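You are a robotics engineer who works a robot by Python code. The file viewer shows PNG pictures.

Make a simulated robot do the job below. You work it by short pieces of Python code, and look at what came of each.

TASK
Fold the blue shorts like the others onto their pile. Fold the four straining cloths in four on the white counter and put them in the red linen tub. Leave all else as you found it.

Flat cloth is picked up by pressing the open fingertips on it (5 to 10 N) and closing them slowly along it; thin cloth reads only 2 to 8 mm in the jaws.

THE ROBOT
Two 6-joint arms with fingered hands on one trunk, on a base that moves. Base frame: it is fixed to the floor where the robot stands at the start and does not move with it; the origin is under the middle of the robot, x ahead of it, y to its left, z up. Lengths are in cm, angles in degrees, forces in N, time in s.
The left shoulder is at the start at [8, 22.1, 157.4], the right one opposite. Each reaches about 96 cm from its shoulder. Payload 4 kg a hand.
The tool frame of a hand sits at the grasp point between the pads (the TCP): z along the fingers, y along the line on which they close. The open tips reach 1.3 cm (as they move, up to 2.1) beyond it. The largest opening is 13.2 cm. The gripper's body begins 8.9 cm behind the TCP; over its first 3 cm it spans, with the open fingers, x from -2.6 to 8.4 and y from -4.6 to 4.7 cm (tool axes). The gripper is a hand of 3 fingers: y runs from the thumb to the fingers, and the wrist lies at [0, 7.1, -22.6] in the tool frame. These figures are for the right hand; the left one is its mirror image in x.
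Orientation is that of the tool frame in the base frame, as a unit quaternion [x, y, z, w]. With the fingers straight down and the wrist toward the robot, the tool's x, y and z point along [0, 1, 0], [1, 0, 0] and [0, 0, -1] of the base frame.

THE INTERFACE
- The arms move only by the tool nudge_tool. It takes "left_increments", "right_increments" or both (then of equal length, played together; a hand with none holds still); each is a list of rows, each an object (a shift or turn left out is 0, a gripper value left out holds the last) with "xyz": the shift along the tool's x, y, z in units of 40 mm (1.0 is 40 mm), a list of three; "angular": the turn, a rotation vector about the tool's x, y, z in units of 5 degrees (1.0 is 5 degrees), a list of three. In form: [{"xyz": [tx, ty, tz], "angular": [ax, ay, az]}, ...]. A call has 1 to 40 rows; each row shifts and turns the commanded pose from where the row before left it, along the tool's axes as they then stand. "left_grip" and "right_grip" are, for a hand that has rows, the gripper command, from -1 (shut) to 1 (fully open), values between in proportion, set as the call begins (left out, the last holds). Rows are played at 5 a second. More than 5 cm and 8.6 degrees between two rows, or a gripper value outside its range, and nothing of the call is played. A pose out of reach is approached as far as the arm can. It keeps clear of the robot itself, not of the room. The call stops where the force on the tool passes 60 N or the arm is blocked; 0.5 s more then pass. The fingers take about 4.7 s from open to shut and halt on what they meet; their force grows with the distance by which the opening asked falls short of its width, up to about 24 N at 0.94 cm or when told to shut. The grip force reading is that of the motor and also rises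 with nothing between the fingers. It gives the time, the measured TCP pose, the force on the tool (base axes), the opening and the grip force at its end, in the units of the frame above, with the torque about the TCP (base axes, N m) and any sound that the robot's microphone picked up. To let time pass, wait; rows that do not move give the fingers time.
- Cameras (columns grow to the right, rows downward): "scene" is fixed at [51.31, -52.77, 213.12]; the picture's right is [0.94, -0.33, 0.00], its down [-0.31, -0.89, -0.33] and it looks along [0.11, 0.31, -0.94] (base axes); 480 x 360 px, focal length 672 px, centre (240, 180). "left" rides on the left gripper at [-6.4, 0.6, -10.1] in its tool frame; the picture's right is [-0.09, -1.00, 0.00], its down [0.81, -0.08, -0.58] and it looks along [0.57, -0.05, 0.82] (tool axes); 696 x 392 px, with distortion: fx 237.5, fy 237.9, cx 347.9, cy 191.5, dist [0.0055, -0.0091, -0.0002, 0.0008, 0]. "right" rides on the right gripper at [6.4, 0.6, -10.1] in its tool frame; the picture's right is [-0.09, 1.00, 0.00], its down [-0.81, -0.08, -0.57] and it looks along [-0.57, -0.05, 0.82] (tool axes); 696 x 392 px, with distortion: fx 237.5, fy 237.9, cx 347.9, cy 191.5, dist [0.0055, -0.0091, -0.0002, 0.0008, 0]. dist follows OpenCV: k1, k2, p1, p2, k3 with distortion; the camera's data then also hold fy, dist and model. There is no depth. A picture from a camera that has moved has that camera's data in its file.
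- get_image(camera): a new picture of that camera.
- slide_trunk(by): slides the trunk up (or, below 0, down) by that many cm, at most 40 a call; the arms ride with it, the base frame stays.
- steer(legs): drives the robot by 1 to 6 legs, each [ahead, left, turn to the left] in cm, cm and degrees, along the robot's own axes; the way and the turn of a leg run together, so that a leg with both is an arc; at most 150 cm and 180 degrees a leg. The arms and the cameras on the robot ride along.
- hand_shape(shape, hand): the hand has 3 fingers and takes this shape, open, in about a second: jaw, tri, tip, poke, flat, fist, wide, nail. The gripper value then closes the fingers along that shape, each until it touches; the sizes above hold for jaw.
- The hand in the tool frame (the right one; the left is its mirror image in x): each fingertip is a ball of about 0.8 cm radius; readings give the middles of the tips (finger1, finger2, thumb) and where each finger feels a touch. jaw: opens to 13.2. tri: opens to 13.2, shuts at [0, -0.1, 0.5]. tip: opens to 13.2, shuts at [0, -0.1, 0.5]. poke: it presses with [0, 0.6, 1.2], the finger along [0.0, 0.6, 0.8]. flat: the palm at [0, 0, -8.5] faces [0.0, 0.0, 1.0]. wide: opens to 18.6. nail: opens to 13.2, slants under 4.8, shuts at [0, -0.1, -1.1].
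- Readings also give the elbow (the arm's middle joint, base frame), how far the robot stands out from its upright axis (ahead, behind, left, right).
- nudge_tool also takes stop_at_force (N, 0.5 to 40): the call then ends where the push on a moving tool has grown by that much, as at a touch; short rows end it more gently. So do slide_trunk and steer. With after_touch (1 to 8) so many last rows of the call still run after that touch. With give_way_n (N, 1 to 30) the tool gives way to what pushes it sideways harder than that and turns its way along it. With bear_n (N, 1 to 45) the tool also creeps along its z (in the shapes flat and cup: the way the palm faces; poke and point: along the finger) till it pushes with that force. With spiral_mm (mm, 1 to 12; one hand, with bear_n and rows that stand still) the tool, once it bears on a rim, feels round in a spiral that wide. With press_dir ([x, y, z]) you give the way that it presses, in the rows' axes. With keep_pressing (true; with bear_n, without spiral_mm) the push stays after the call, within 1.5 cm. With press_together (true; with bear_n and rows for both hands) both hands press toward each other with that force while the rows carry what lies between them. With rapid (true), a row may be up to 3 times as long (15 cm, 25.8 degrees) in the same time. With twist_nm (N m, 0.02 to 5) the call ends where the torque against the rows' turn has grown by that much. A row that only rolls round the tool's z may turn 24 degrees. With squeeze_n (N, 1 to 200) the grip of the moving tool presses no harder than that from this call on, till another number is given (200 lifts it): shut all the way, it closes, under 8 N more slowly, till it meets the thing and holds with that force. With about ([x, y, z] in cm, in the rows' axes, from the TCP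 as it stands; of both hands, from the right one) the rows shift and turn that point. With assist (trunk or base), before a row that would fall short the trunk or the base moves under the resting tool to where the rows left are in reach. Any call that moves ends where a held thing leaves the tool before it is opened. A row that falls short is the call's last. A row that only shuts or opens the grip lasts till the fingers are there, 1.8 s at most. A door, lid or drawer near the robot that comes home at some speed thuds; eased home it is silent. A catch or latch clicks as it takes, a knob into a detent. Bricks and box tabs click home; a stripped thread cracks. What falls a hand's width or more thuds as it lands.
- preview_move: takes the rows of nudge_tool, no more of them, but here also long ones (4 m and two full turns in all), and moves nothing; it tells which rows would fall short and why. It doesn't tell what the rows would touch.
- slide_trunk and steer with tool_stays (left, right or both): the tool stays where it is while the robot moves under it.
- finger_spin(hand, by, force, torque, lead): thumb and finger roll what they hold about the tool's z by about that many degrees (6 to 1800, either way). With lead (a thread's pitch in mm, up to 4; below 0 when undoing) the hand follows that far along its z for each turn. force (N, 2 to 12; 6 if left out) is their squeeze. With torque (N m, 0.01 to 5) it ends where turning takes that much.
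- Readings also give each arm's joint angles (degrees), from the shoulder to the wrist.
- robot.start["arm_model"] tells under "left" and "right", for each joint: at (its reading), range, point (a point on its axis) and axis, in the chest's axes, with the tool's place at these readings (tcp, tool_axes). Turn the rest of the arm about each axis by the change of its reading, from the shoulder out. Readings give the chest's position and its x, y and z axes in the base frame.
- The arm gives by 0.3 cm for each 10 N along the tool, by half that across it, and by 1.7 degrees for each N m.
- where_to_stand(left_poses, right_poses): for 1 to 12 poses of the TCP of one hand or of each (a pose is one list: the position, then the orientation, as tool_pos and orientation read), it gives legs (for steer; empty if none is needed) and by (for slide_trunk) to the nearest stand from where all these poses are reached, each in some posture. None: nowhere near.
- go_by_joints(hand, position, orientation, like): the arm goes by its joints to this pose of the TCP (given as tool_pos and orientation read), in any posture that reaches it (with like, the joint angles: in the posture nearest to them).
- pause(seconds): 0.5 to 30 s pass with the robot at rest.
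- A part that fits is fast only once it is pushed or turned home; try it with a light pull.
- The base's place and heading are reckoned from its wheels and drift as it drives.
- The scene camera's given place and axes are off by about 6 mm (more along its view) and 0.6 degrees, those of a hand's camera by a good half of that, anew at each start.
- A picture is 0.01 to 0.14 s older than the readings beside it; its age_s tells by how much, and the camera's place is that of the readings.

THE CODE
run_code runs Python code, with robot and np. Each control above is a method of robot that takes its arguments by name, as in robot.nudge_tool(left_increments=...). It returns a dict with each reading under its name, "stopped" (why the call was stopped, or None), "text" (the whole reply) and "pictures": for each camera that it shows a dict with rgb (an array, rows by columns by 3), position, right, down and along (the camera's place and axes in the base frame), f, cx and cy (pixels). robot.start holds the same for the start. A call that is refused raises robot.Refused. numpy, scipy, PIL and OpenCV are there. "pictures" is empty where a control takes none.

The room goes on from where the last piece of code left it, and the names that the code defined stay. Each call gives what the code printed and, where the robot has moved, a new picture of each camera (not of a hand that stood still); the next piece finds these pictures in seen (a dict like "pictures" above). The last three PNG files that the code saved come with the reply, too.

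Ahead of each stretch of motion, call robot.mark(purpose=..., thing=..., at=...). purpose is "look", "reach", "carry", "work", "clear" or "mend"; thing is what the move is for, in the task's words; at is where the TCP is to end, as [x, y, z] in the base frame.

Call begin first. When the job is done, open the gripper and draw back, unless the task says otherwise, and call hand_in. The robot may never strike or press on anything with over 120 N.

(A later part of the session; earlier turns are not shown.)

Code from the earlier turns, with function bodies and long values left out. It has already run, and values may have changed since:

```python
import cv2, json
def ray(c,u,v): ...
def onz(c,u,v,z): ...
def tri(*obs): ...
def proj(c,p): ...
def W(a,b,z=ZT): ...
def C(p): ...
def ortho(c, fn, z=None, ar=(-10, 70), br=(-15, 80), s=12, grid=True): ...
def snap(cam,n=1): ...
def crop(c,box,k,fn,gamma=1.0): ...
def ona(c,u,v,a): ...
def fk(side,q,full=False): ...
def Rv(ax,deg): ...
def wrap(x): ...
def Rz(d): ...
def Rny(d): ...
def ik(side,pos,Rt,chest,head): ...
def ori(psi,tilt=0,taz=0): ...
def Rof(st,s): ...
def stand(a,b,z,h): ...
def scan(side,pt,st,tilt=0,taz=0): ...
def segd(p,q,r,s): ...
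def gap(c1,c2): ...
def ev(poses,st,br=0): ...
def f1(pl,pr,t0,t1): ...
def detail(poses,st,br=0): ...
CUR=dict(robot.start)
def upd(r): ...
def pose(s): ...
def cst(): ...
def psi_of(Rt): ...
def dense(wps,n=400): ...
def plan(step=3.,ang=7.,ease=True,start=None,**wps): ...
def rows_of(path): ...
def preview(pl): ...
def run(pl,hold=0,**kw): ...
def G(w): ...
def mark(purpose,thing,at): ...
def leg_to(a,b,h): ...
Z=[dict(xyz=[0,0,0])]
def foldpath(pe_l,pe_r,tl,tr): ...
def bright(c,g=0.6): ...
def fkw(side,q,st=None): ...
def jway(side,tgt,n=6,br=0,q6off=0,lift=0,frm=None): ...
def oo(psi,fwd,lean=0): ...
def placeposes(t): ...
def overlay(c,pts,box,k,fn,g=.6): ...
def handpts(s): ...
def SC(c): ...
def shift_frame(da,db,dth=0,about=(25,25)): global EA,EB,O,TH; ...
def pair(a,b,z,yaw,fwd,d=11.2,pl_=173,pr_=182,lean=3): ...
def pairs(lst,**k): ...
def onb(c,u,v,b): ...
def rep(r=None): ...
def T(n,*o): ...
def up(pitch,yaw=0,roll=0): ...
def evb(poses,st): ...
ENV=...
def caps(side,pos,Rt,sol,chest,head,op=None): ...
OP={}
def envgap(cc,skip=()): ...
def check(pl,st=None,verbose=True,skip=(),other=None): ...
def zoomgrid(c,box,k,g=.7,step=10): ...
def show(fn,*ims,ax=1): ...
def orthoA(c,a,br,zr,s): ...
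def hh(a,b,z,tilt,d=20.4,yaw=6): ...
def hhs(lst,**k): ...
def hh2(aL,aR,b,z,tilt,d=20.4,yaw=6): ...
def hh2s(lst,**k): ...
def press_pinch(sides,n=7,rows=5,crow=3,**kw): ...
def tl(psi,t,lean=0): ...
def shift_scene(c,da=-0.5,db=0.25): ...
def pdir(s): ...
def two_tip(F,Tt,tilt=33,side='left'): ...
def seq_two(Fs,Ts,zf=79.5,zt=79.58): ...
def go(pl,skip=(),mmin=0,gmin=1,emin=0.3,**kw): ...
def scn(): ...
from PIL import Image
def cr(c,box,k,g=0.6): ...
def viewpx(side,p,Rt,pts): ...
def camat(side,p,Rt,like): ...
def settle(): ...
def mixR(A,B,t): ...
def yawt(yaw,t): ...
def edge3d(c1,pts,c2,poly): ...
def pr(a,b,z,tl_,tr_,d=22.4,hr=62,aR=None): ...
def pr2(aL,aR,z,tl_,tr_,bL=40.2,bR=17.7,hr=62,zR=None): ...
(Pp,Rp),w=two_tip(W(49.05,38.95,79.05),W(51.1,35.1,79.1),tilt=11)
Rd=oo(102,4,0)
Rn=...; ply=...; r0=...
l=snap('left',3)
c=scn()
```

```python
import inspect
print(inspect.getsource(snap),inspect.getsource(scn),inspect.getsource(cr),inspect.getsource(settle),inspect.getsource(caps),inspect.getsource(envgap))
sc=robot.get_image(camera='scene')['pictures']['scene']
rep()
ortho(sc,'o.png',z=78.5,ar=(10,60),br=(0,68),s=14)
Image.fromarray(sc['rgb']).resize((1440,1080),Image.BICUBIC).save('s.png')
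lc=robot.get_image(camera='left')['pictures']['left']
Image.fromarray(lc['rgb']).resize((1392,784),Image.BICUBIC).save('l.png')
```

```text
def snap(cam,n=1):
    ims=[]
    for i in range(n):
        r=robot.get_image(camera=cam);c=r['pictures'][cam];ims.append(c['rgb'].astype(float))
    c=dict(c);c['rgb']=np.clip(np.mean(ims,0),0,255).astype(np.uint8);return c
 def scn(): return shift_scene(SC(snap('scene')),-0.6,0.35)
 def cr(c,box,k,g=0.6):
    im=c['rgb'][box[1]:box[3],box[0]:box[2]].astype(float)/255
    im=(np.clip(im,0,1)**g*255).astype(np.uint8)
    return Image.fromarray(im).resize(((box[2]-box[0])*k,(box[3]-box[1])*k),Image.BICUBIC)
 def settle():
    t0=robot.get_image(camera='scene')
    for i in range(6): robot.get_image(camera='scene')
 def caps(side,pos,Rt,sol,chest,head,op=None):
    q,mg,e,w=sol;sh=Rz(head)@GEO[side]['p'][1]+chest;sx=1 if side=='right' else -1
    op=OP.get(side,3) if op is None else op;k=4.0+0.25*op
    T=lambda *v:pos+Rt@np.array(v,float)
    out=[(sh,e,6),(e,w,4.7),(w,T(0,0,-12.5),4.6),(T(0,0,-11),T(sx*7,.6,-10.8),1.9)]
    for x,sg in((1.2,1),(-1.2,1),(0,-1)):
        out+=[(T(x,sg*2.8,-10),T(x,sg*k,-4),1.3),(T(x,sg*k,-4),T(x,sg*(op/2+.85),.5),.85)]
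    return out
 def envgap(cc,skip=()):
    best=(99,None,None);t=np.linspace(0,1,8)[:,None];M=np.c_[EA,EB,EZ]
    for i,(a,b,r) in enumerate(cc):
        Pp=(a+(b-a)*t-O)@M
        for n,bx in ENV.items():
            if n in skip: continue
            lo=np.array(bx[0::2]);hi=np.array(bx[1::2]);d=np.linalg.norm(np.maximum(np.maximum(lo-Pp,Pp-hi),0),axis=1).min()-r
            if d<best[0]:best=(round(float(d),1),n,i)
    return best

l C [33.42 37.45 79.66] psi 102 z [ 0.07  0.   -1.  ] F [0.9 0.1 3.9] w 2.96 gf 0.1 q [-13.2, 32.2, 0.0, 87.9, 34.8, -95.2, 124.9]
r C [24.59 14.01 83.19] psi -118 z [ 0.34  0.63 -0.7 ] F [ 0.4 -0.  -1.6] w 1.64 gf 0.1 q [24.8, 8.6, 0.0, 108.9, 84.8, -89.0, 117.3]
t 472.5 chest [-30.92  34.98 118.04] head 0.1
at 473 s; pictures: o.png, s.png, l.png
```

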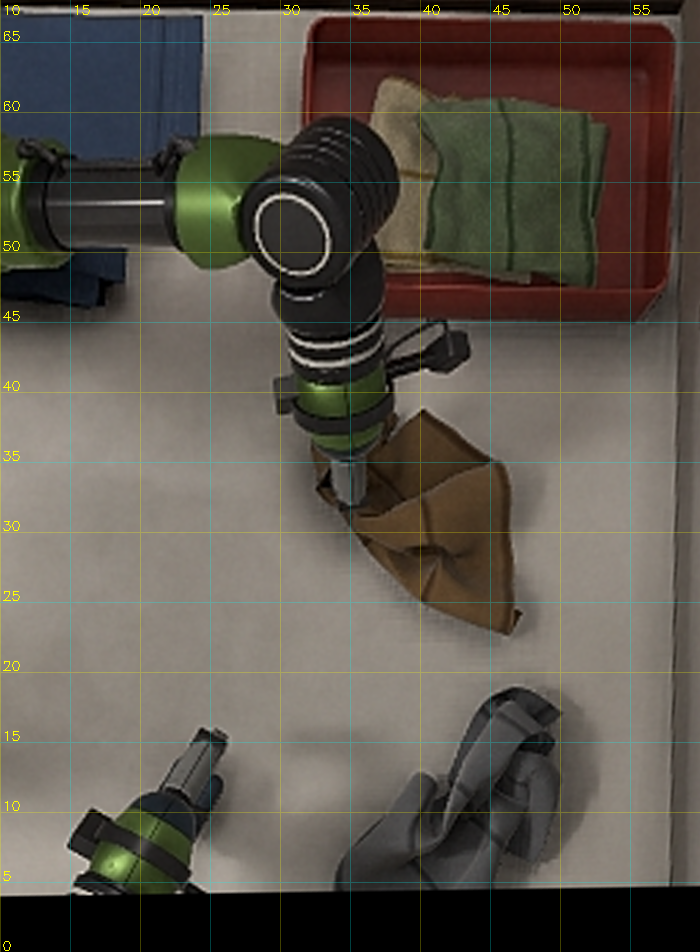

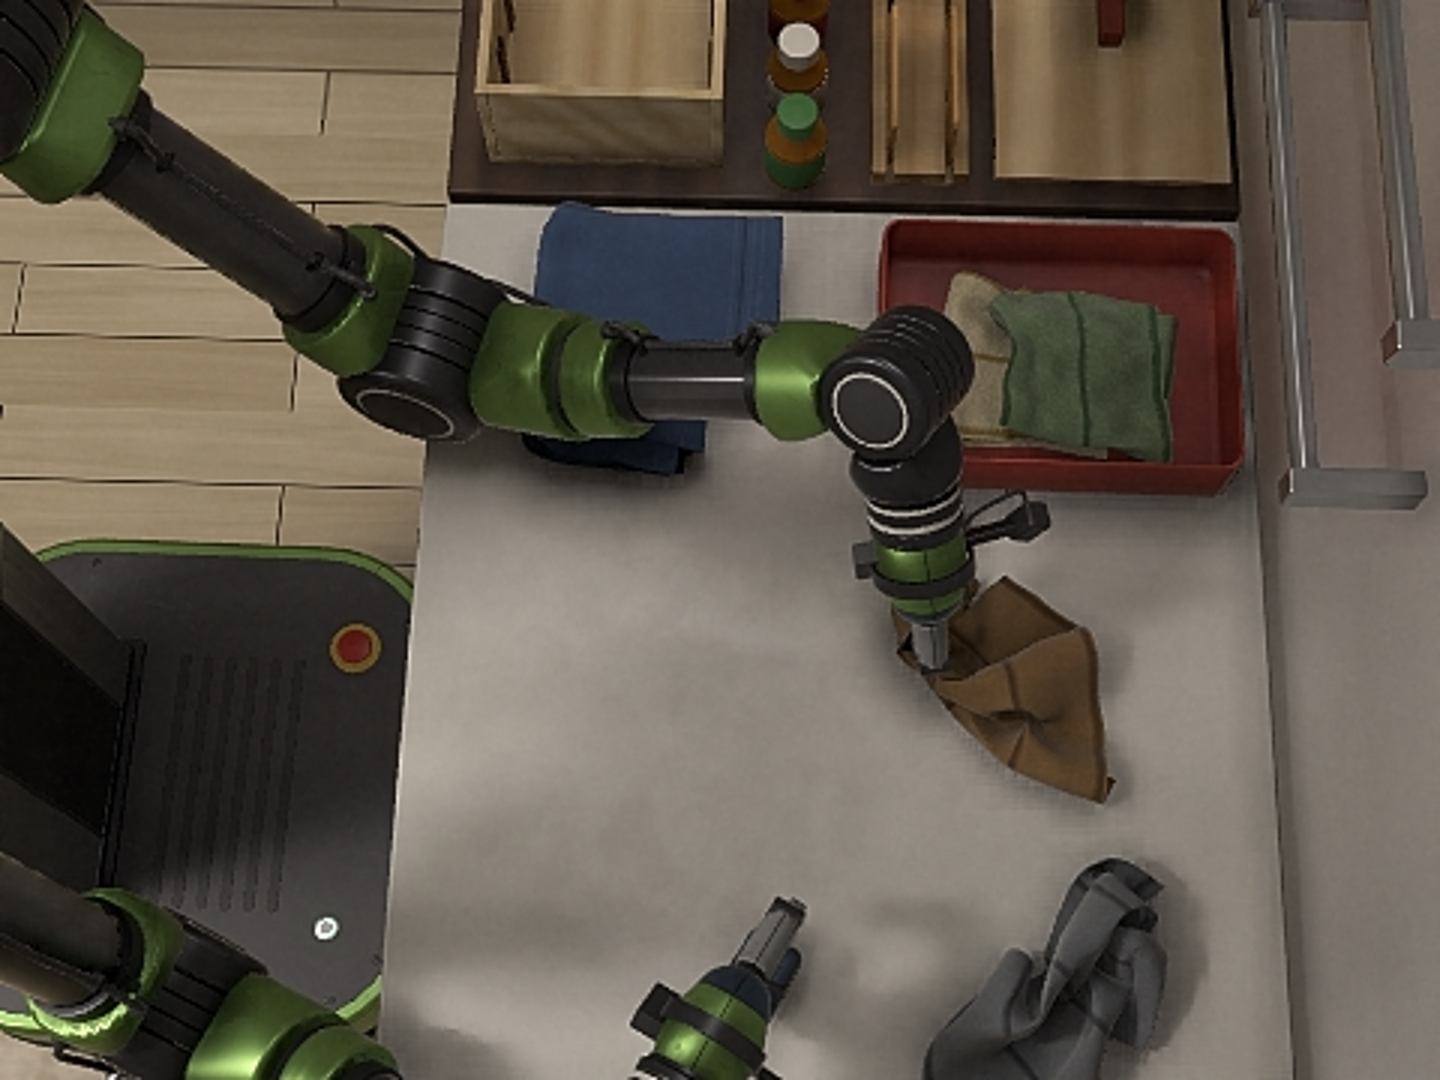

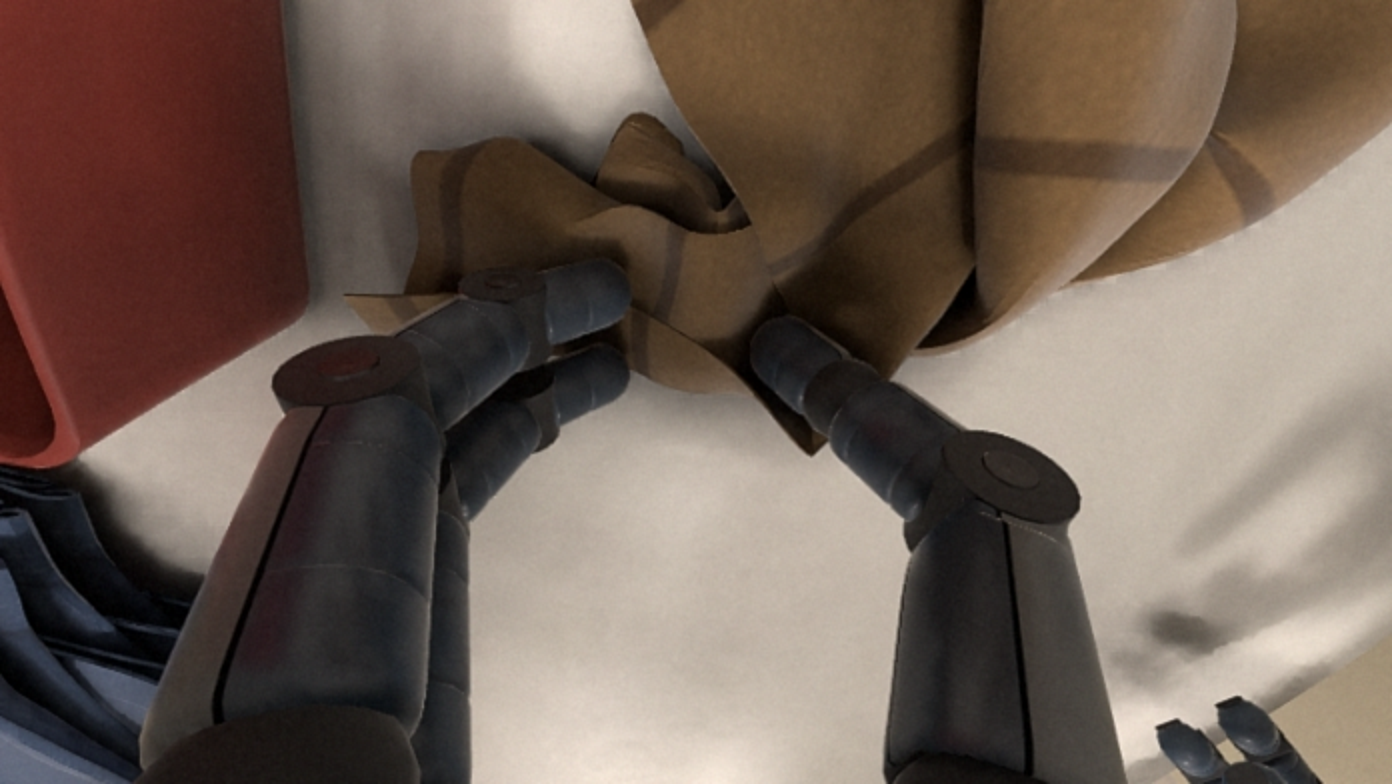

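```python
ENV['brown']=(32,47,23,44,78,81.5)
pl=plan(step=2.5,left=[(W(33.8,37.4,83),ori(101,3,0)),(W(37,37.3,84.3),ori(97,1,0)),(W(40,37.4,82.3),ori(92))])
mark('reach','brown straining cloth corner',W(40,37.4,79.6))
r=go(pl,skip=('brown','table'))
settle();sc=scn();lc=snap('left',3)
ortho(sc,'o.png',z=78.5,ar=(25,55),br=(18,50),s=26)
ortho(lc,'o2.png',z=78.4,ar=(28,52),br=(24,50),s=34)
cr(lc,(0,0,696,392),2,0.8).save('l.png')
```

```text
rows 6 margin {'left': (15.3, 3, 'j5')} jump {'left': 8} gap (17.5, 0) unreach [] 
   env {'left': (2.0, 'pile', 0, 1)} qend {'left': [-12, 50, 0, 60, 39, -97, 113]}
l C [39.91 37.42 82.19] psi 92 z [-0. -0. -1.] F [-0.7 -0.1  0.1] w 2.85 gf 0.1 q [-11.2, 48.3, 0.0, 63.2, 39.1, -97.9, 114.1]
r C [24.6  14.01 83.19] psi -118 z [ 0.34  0.63 -0.7 ] F [ 0.4 -0.3 -1.6] w 1.64 gf 0.1 q [24.8, 8.6, 0.0, 109.0, 84.8, -89.0, 117.4]
t 474.2 chest [-30.84  34.99 118.03] head 0.1
at 474 s; pictures: scene, left, o.png, o2.png, l.png
```

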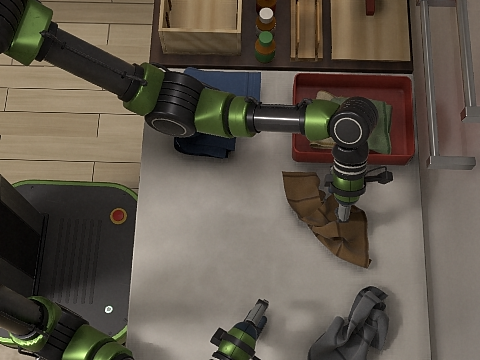

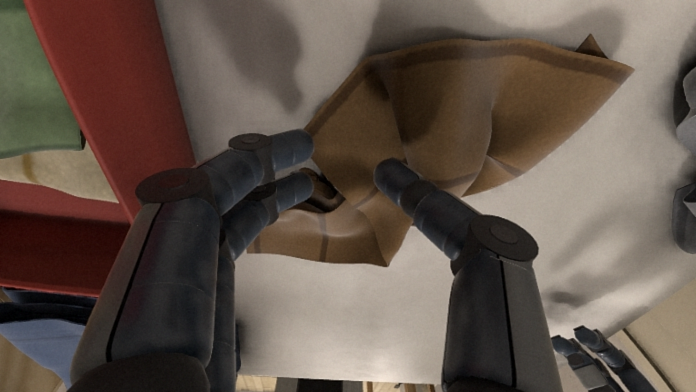

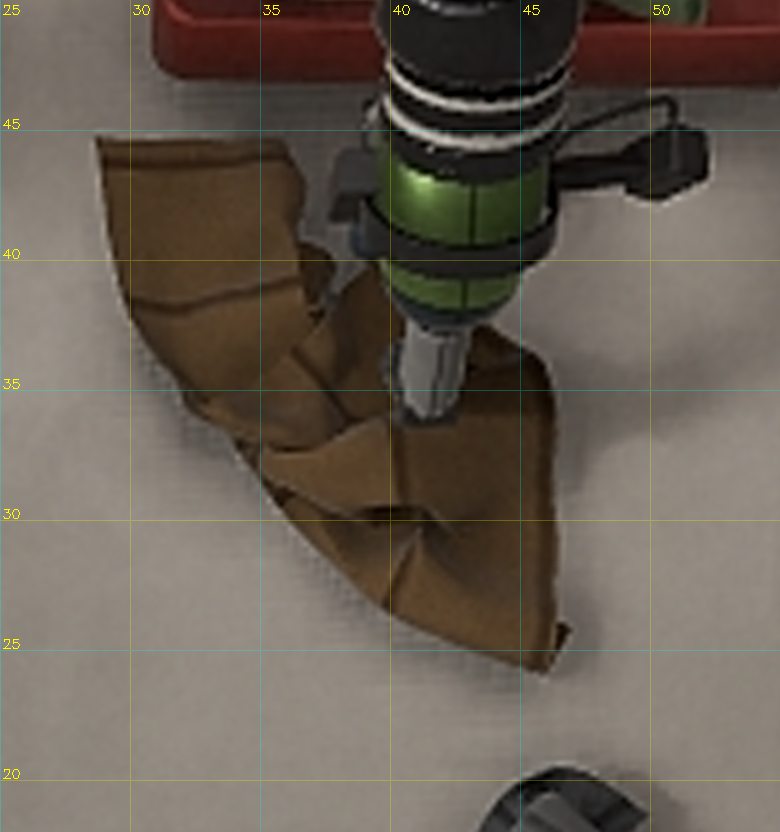

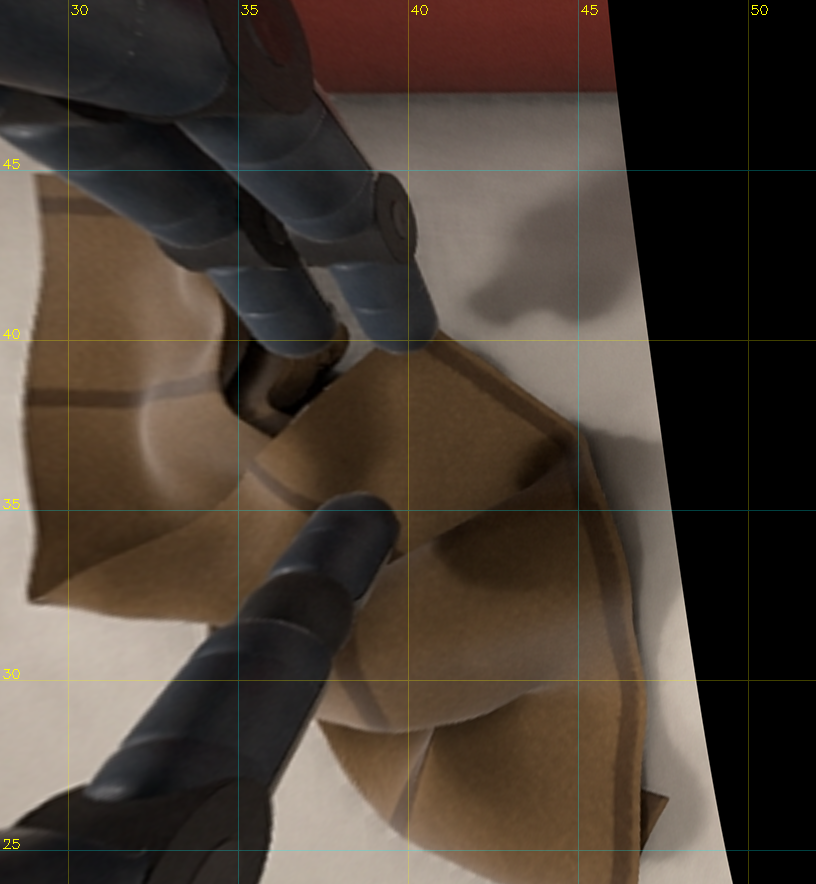

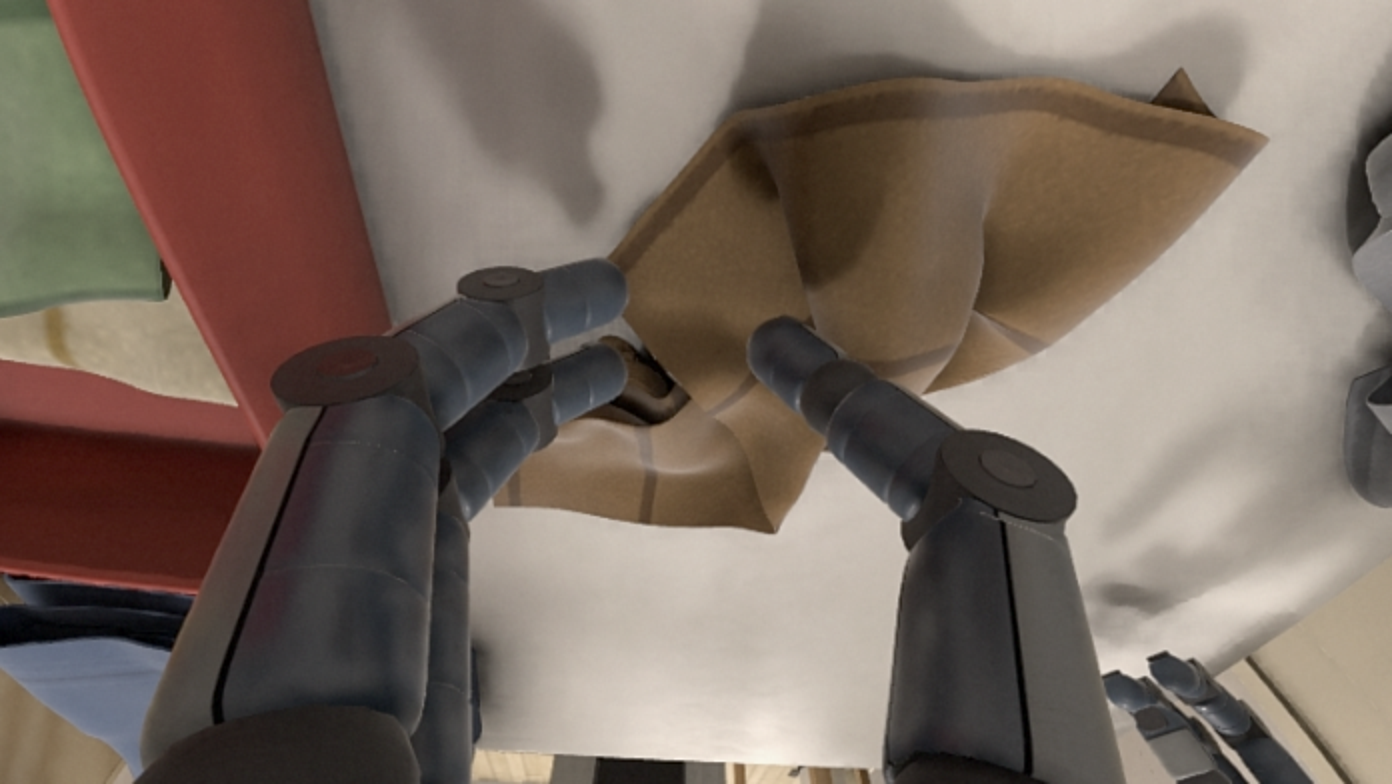

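```python
OP['left']=3
for ps in (125,130,135,140):
    pl=plan(step=2.5,left=[(W(35.5,39.6,83.2),ori((92+ps)/2)),(W(31,42.7,81.6),ori(ps)),(W(31,42.7,79.5),ori(ps))])
    print(ps);check(pl,skip=('brown','table'))
```

```text
125
rows 8 margin {'left': (17.7, 2, 'j5')} jump {'left': 7} gap (20.7, 1) unreach [] 
   env {'left': (0.1, 'tubN', 7, 6)} qend {'left': [-10, 27, 0, 96, 27, -92, 144]}
130
rows 8 margin {'left': (18.1, 1, 'j5')} jump {'left': 7} gap (20.8, 1) unreach [] 
   env {'left': (0.4, 'tubR', 7, 6)} qend {'left': [-11, 26, 0, 97, 24, -91, 148]}
135
rows 9 margin {'left': (18.3, 1, 'j5')} jump {'left': 7} gap (20.8, 1) unreach [] 
   env {'left': (0.7, 'tubR', 7, 7)} qend {'left': [-11, 26, 0, 98, 21, -89, 152]}
140
rows 9 margin {'left': (14.7, 8, 'j6')} jump {'left': 7} gap (20.8, 0) unreach [] 
   env {'left': (0.7, 'pile', 4, 9)} qend {'left': [-12, 25, 0, 99, 18, -88, 157]}
at 474 s; pictures: none, as the robot has not moved
```

```python
pl=plan(step=2.5,left=[(W(35.5,39.6,83.3),ori(113)),(W(31,42.7,81.4),ori(135))])
mark('reach','brown straining cloth corner',W(31,42.7,79.5))
r=go(pl,skip=('brown','table'),left_grip=G(3.0))
settle();sc=scn();lc0=lc;lc=snap('left',3)
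ortho(sc,'o.png',z=78.5,ar=(20,50),br=(22,54),s=26)
im=ortho(lc,None,z=78.3,ar=(22,42),br=(32,52),s=44)
p,Rt=pose('left')
for t in CUR['left_fingertips']:
    q=C(p+Rt@np.array(t));print(q);cv2.circle(im,(int((q[0]-22)*44),int((52-q[1])*44)),35,(0,255,0),1)
Image.fromarray(im).save('o2.png')
cr(lc,(0,0,696,392),2,0.8).save('l.png')
```

```text
rows 8 margin {'left': (18.2, 1, 'j5')} jump {'left': 7} gap (20.8, 1) unreach [] 
   env {'left': (0.6, 'tubN', 7, 7)} qend {'left': [-11, 27, 0, 99, 21, -92, 153]}
l C [31.07 42.73 81.34] psi 135 z [ 0. -0. -1.] F [-0.8 -0.2 -0.1] w 2.85 gf 0.1 q [-10.5, 26.7, 0.0, 100.6, 21.6, -92.1, 153.1]
r C [24.6  14.02 83.19] psi -118 z [ 0.34  0.63 -0.7 ] F [ 0.4  0.1 -1.7] w 1.64 gf 0.0 q [24.8, 8.6, 0.0, 108.9, 84.8, -89.0, 117.3]
t 476.3 chest [-30.91  35.01 118.04] head 0.1
[30.35 45.2  80.72]
[28.67 43.52 80.68]
[32.79 40.96 80.94]
at 476 s; pictures: scene, left, o.png, o2.png, l.png
```

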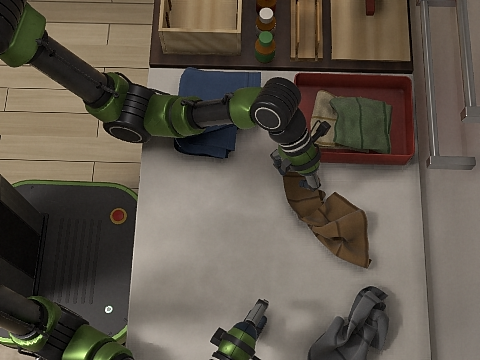

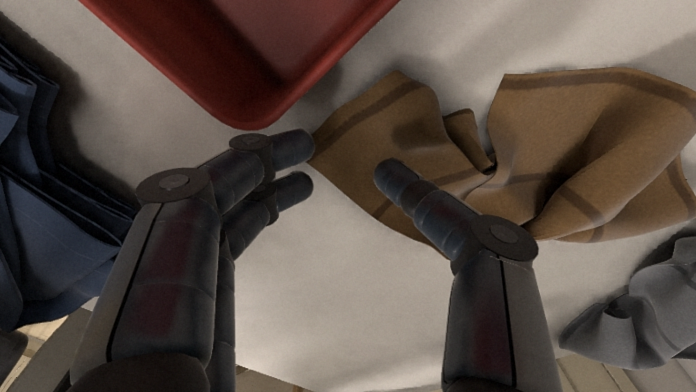

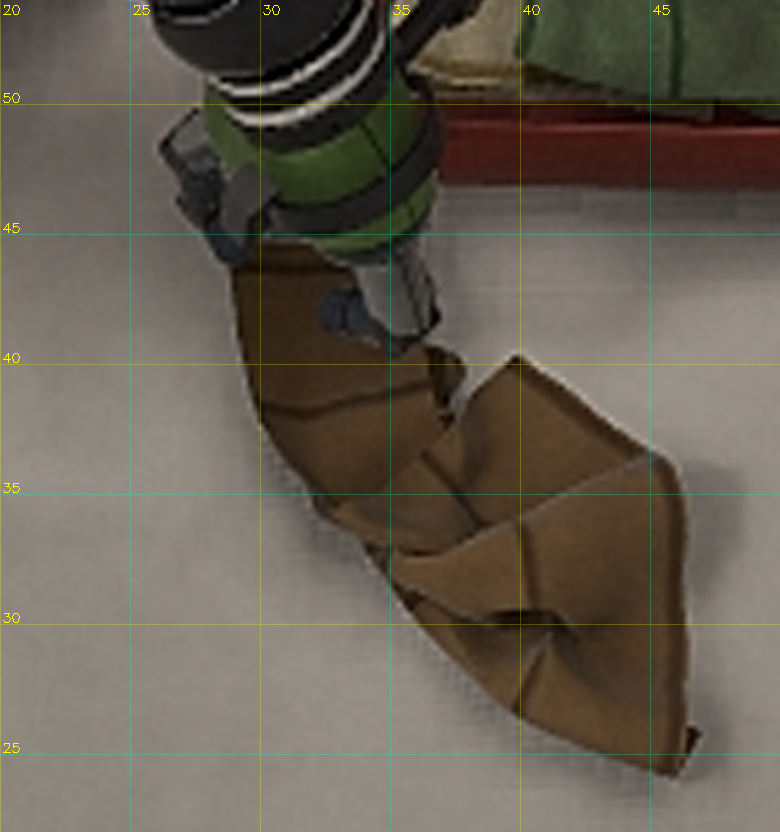

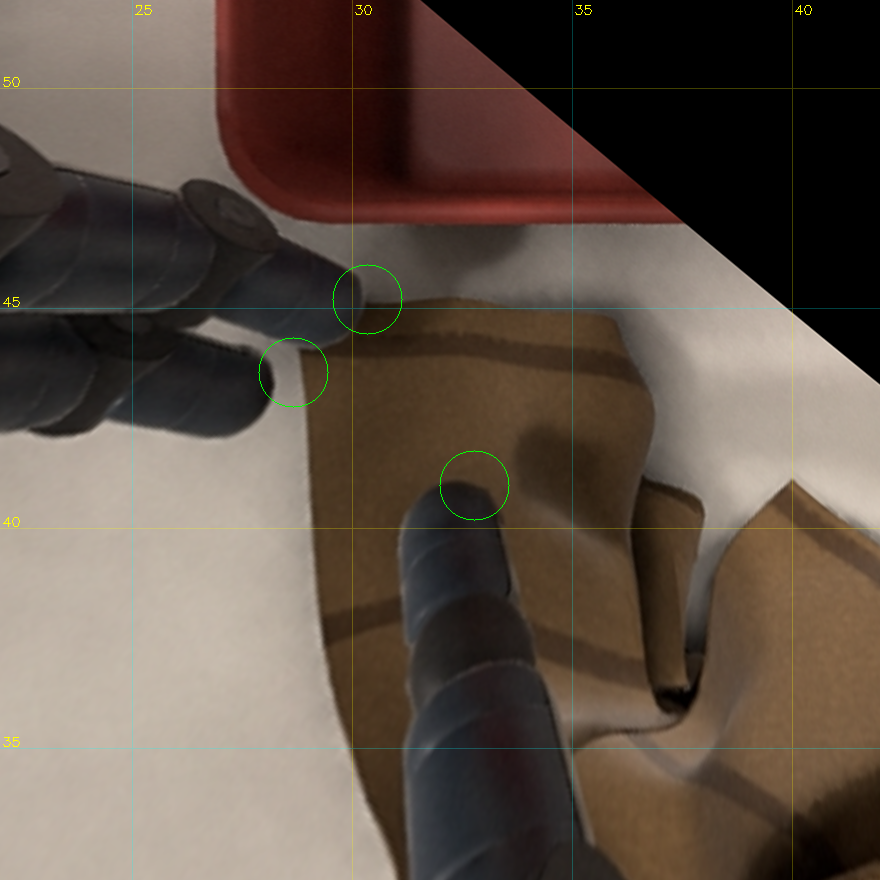

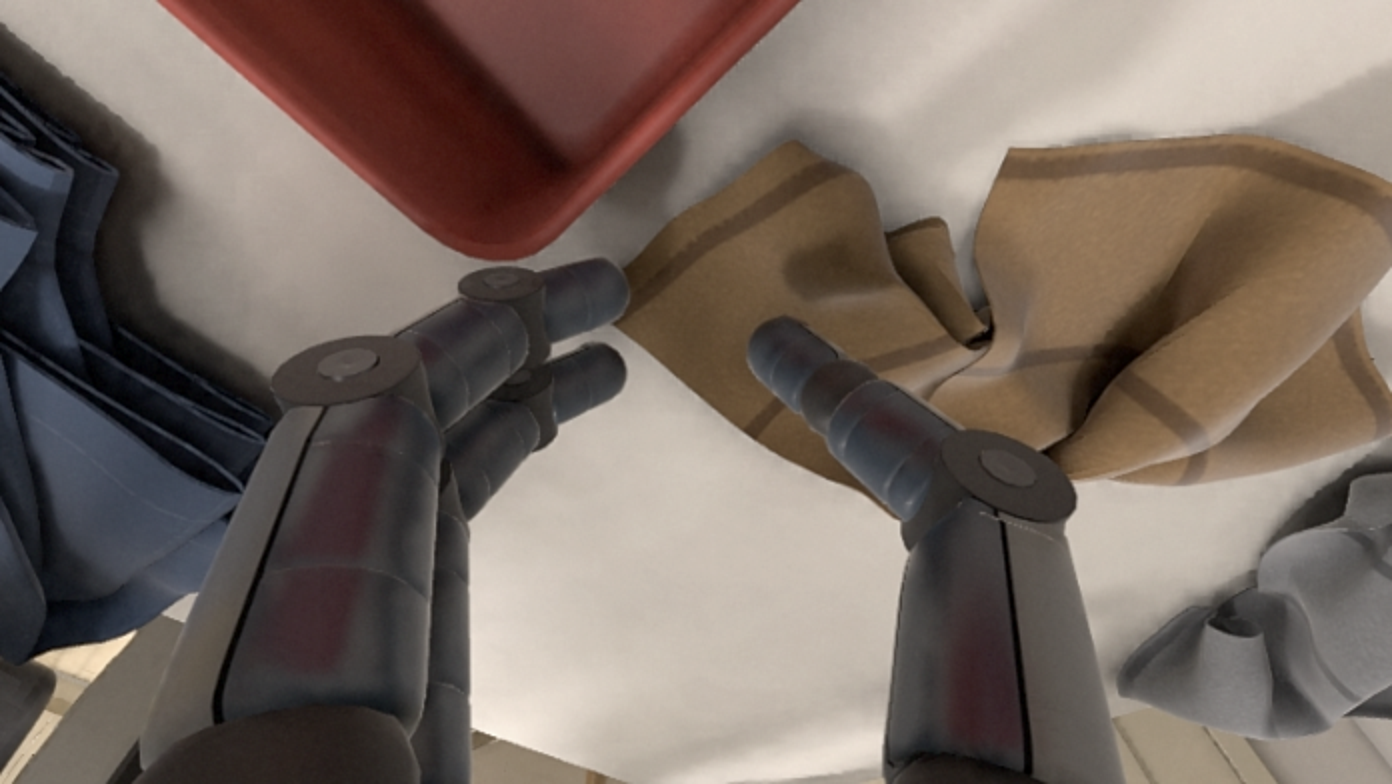

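```python
pl=plan(step=1.2,left=[(W(31.25,42.45,79.6),ori(135))])
r=go(pl,skip=('brown','table'))
r=press_pinch(['left'],7,rows=4,crow=3,squeeze_n=14)
settle();lc=snap('left',3)
cr(lc,(150,40,550,300),3,0.8).save('l.png')
```

```text
rows 3 margin {'left': (19.3, 1, 'j6')} jump {'left': 1} gap (23.3, 3) unreach [] 
   env {'left': (0.8, 'tubR', 7, 1)} qend {'left': [-11, 26, 0, 97, 21, -89, 152]}
l C [31.26 42.48 79.65] psi 135 z [-0.01  0.   -1.  ] F [-0.6  0.2  0.4] w 2.85 gf 0.1 q [-11.0, 26.2, 0.0, 98.5, 20.8, -90.2, 152.7]
r C [24.6  14.02 83.19] psi -118 z [ 0.34  0.63 -0.7 ] F [ 0.3  0.  -1.7] w 1.64 gf 0.0 q [24.8, 8.6, 0.0, 108.9, 84.8, -89.0, 117.4]
t 477.3 chest [-30.9   35.   118.04] head 0.1
l C [31.3  42.45 79.49] psi 135 z [ 0.  0. -1.] F [-1.2 -0.2  6.6] w 3.04 gf 0.0 q [-10.9, 25.9, 0.0, 98.5, 21.0, -89.4, 152.5]
r C [24.57 14.01 83.19] psi -118 z [ 0.34  0.63 -0.7 ] F [ 0.3  0.  -1.6] w 1.64 gf 0.0 q [24.7, 8.7, 0.0, 108.8, 84.8, -88.9, 117.3]
t 478.4 chest [-30.98  34.99 118.04] head 0.1
l C [31.29 42.51 79.45] psi 135 z [-0.  0. -1.] F [-1.   0.6  5.8] w 0.0 gf 13.7 q [-11.0, 25.9, 0.0, 98.5, 20.8, -89.5, 152.5]
r C [24.58 14.02 83.22] psi -118 z [ 0.34  0.63 -0.7 ] F [ 0.3  0.1 -1.4] w 1.64 gf 0.1 q [24.8, 8.7, 0.0, 108.8, 84.8, -88.9, 117.3]
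t 481.0 chest [-30.98  35.   118.04] head 0.1
{'left': [[-1.25, 0.01, 0.56], [1.21, 0.04, 0.33], [-0.01, -0.52, 0.33]]}
at 481 s; pictures: scene, left, l.png
```

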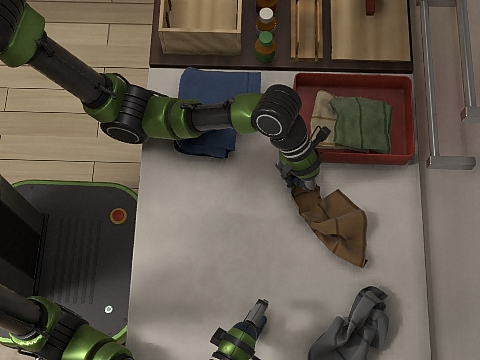

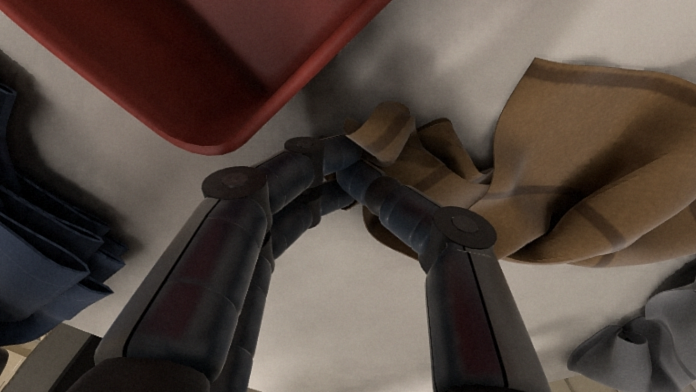

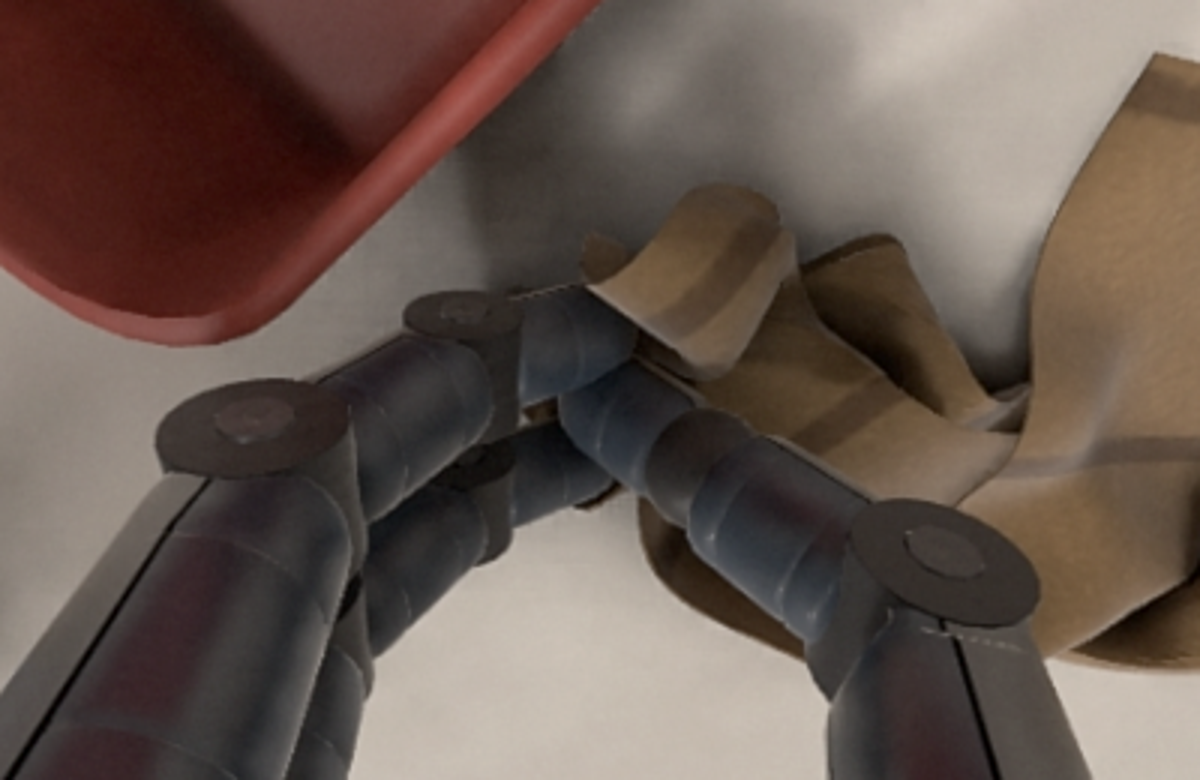

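```python
pl=plan(step=1.6,left=[(W(31.4,42.2,81.5),ori(133)),(W(32,40.5,85),ori(122))])
mark('carry','brown straining cloth',W(32,35,113))
r=go(pl,skip=('brown','table'))
settle();lc=snap('left',3);sc=scn();print(CUR['left_fingertips'])
cr(lc,(150,40,550,300),3,0.8).save('l.png')
ortho(sc,'o.png',z=78.5,ar=(20,50),br=(22,54),s=26)
```

```text
rows 6 margin {'left': (17.4, 6, 'j5')} jump {'left': 2} gap (21.5, 6) unreach [] 
   env {'left': (0.7, 'tubN', 6, 1)} qend {'left': [-12, 34, 0, 95, 28, -98, 145]}
l C [32.   40.46 84.76] psi 122 z [-0.  0. -1.] F [-0.6 -0.  -0.4] w 0.0 gf 2.2 q [-11.6, 32.7, 0.0, 97.0, 27.9, -98.3, 145.9]
r C [24.59 14.02 83.2 ] psi -118 z [ 0.34  0.63 -0.7 ] F [ 0.4  0.  -1.9] w 1.64 gf 0.0 q [24.8, 8.6, 0.0, 108.9, 84.8, -89.0, 117.4]
t 482.8 chest [-30.89  34.99 118.03] head 0.1
[[-1.24, 0.28, 0.48], [1.21, 0.32, 0.49], [-0.01, -0.52, 0.33]]
at 483 s; pictures: scene, left, l.png, o.png
```

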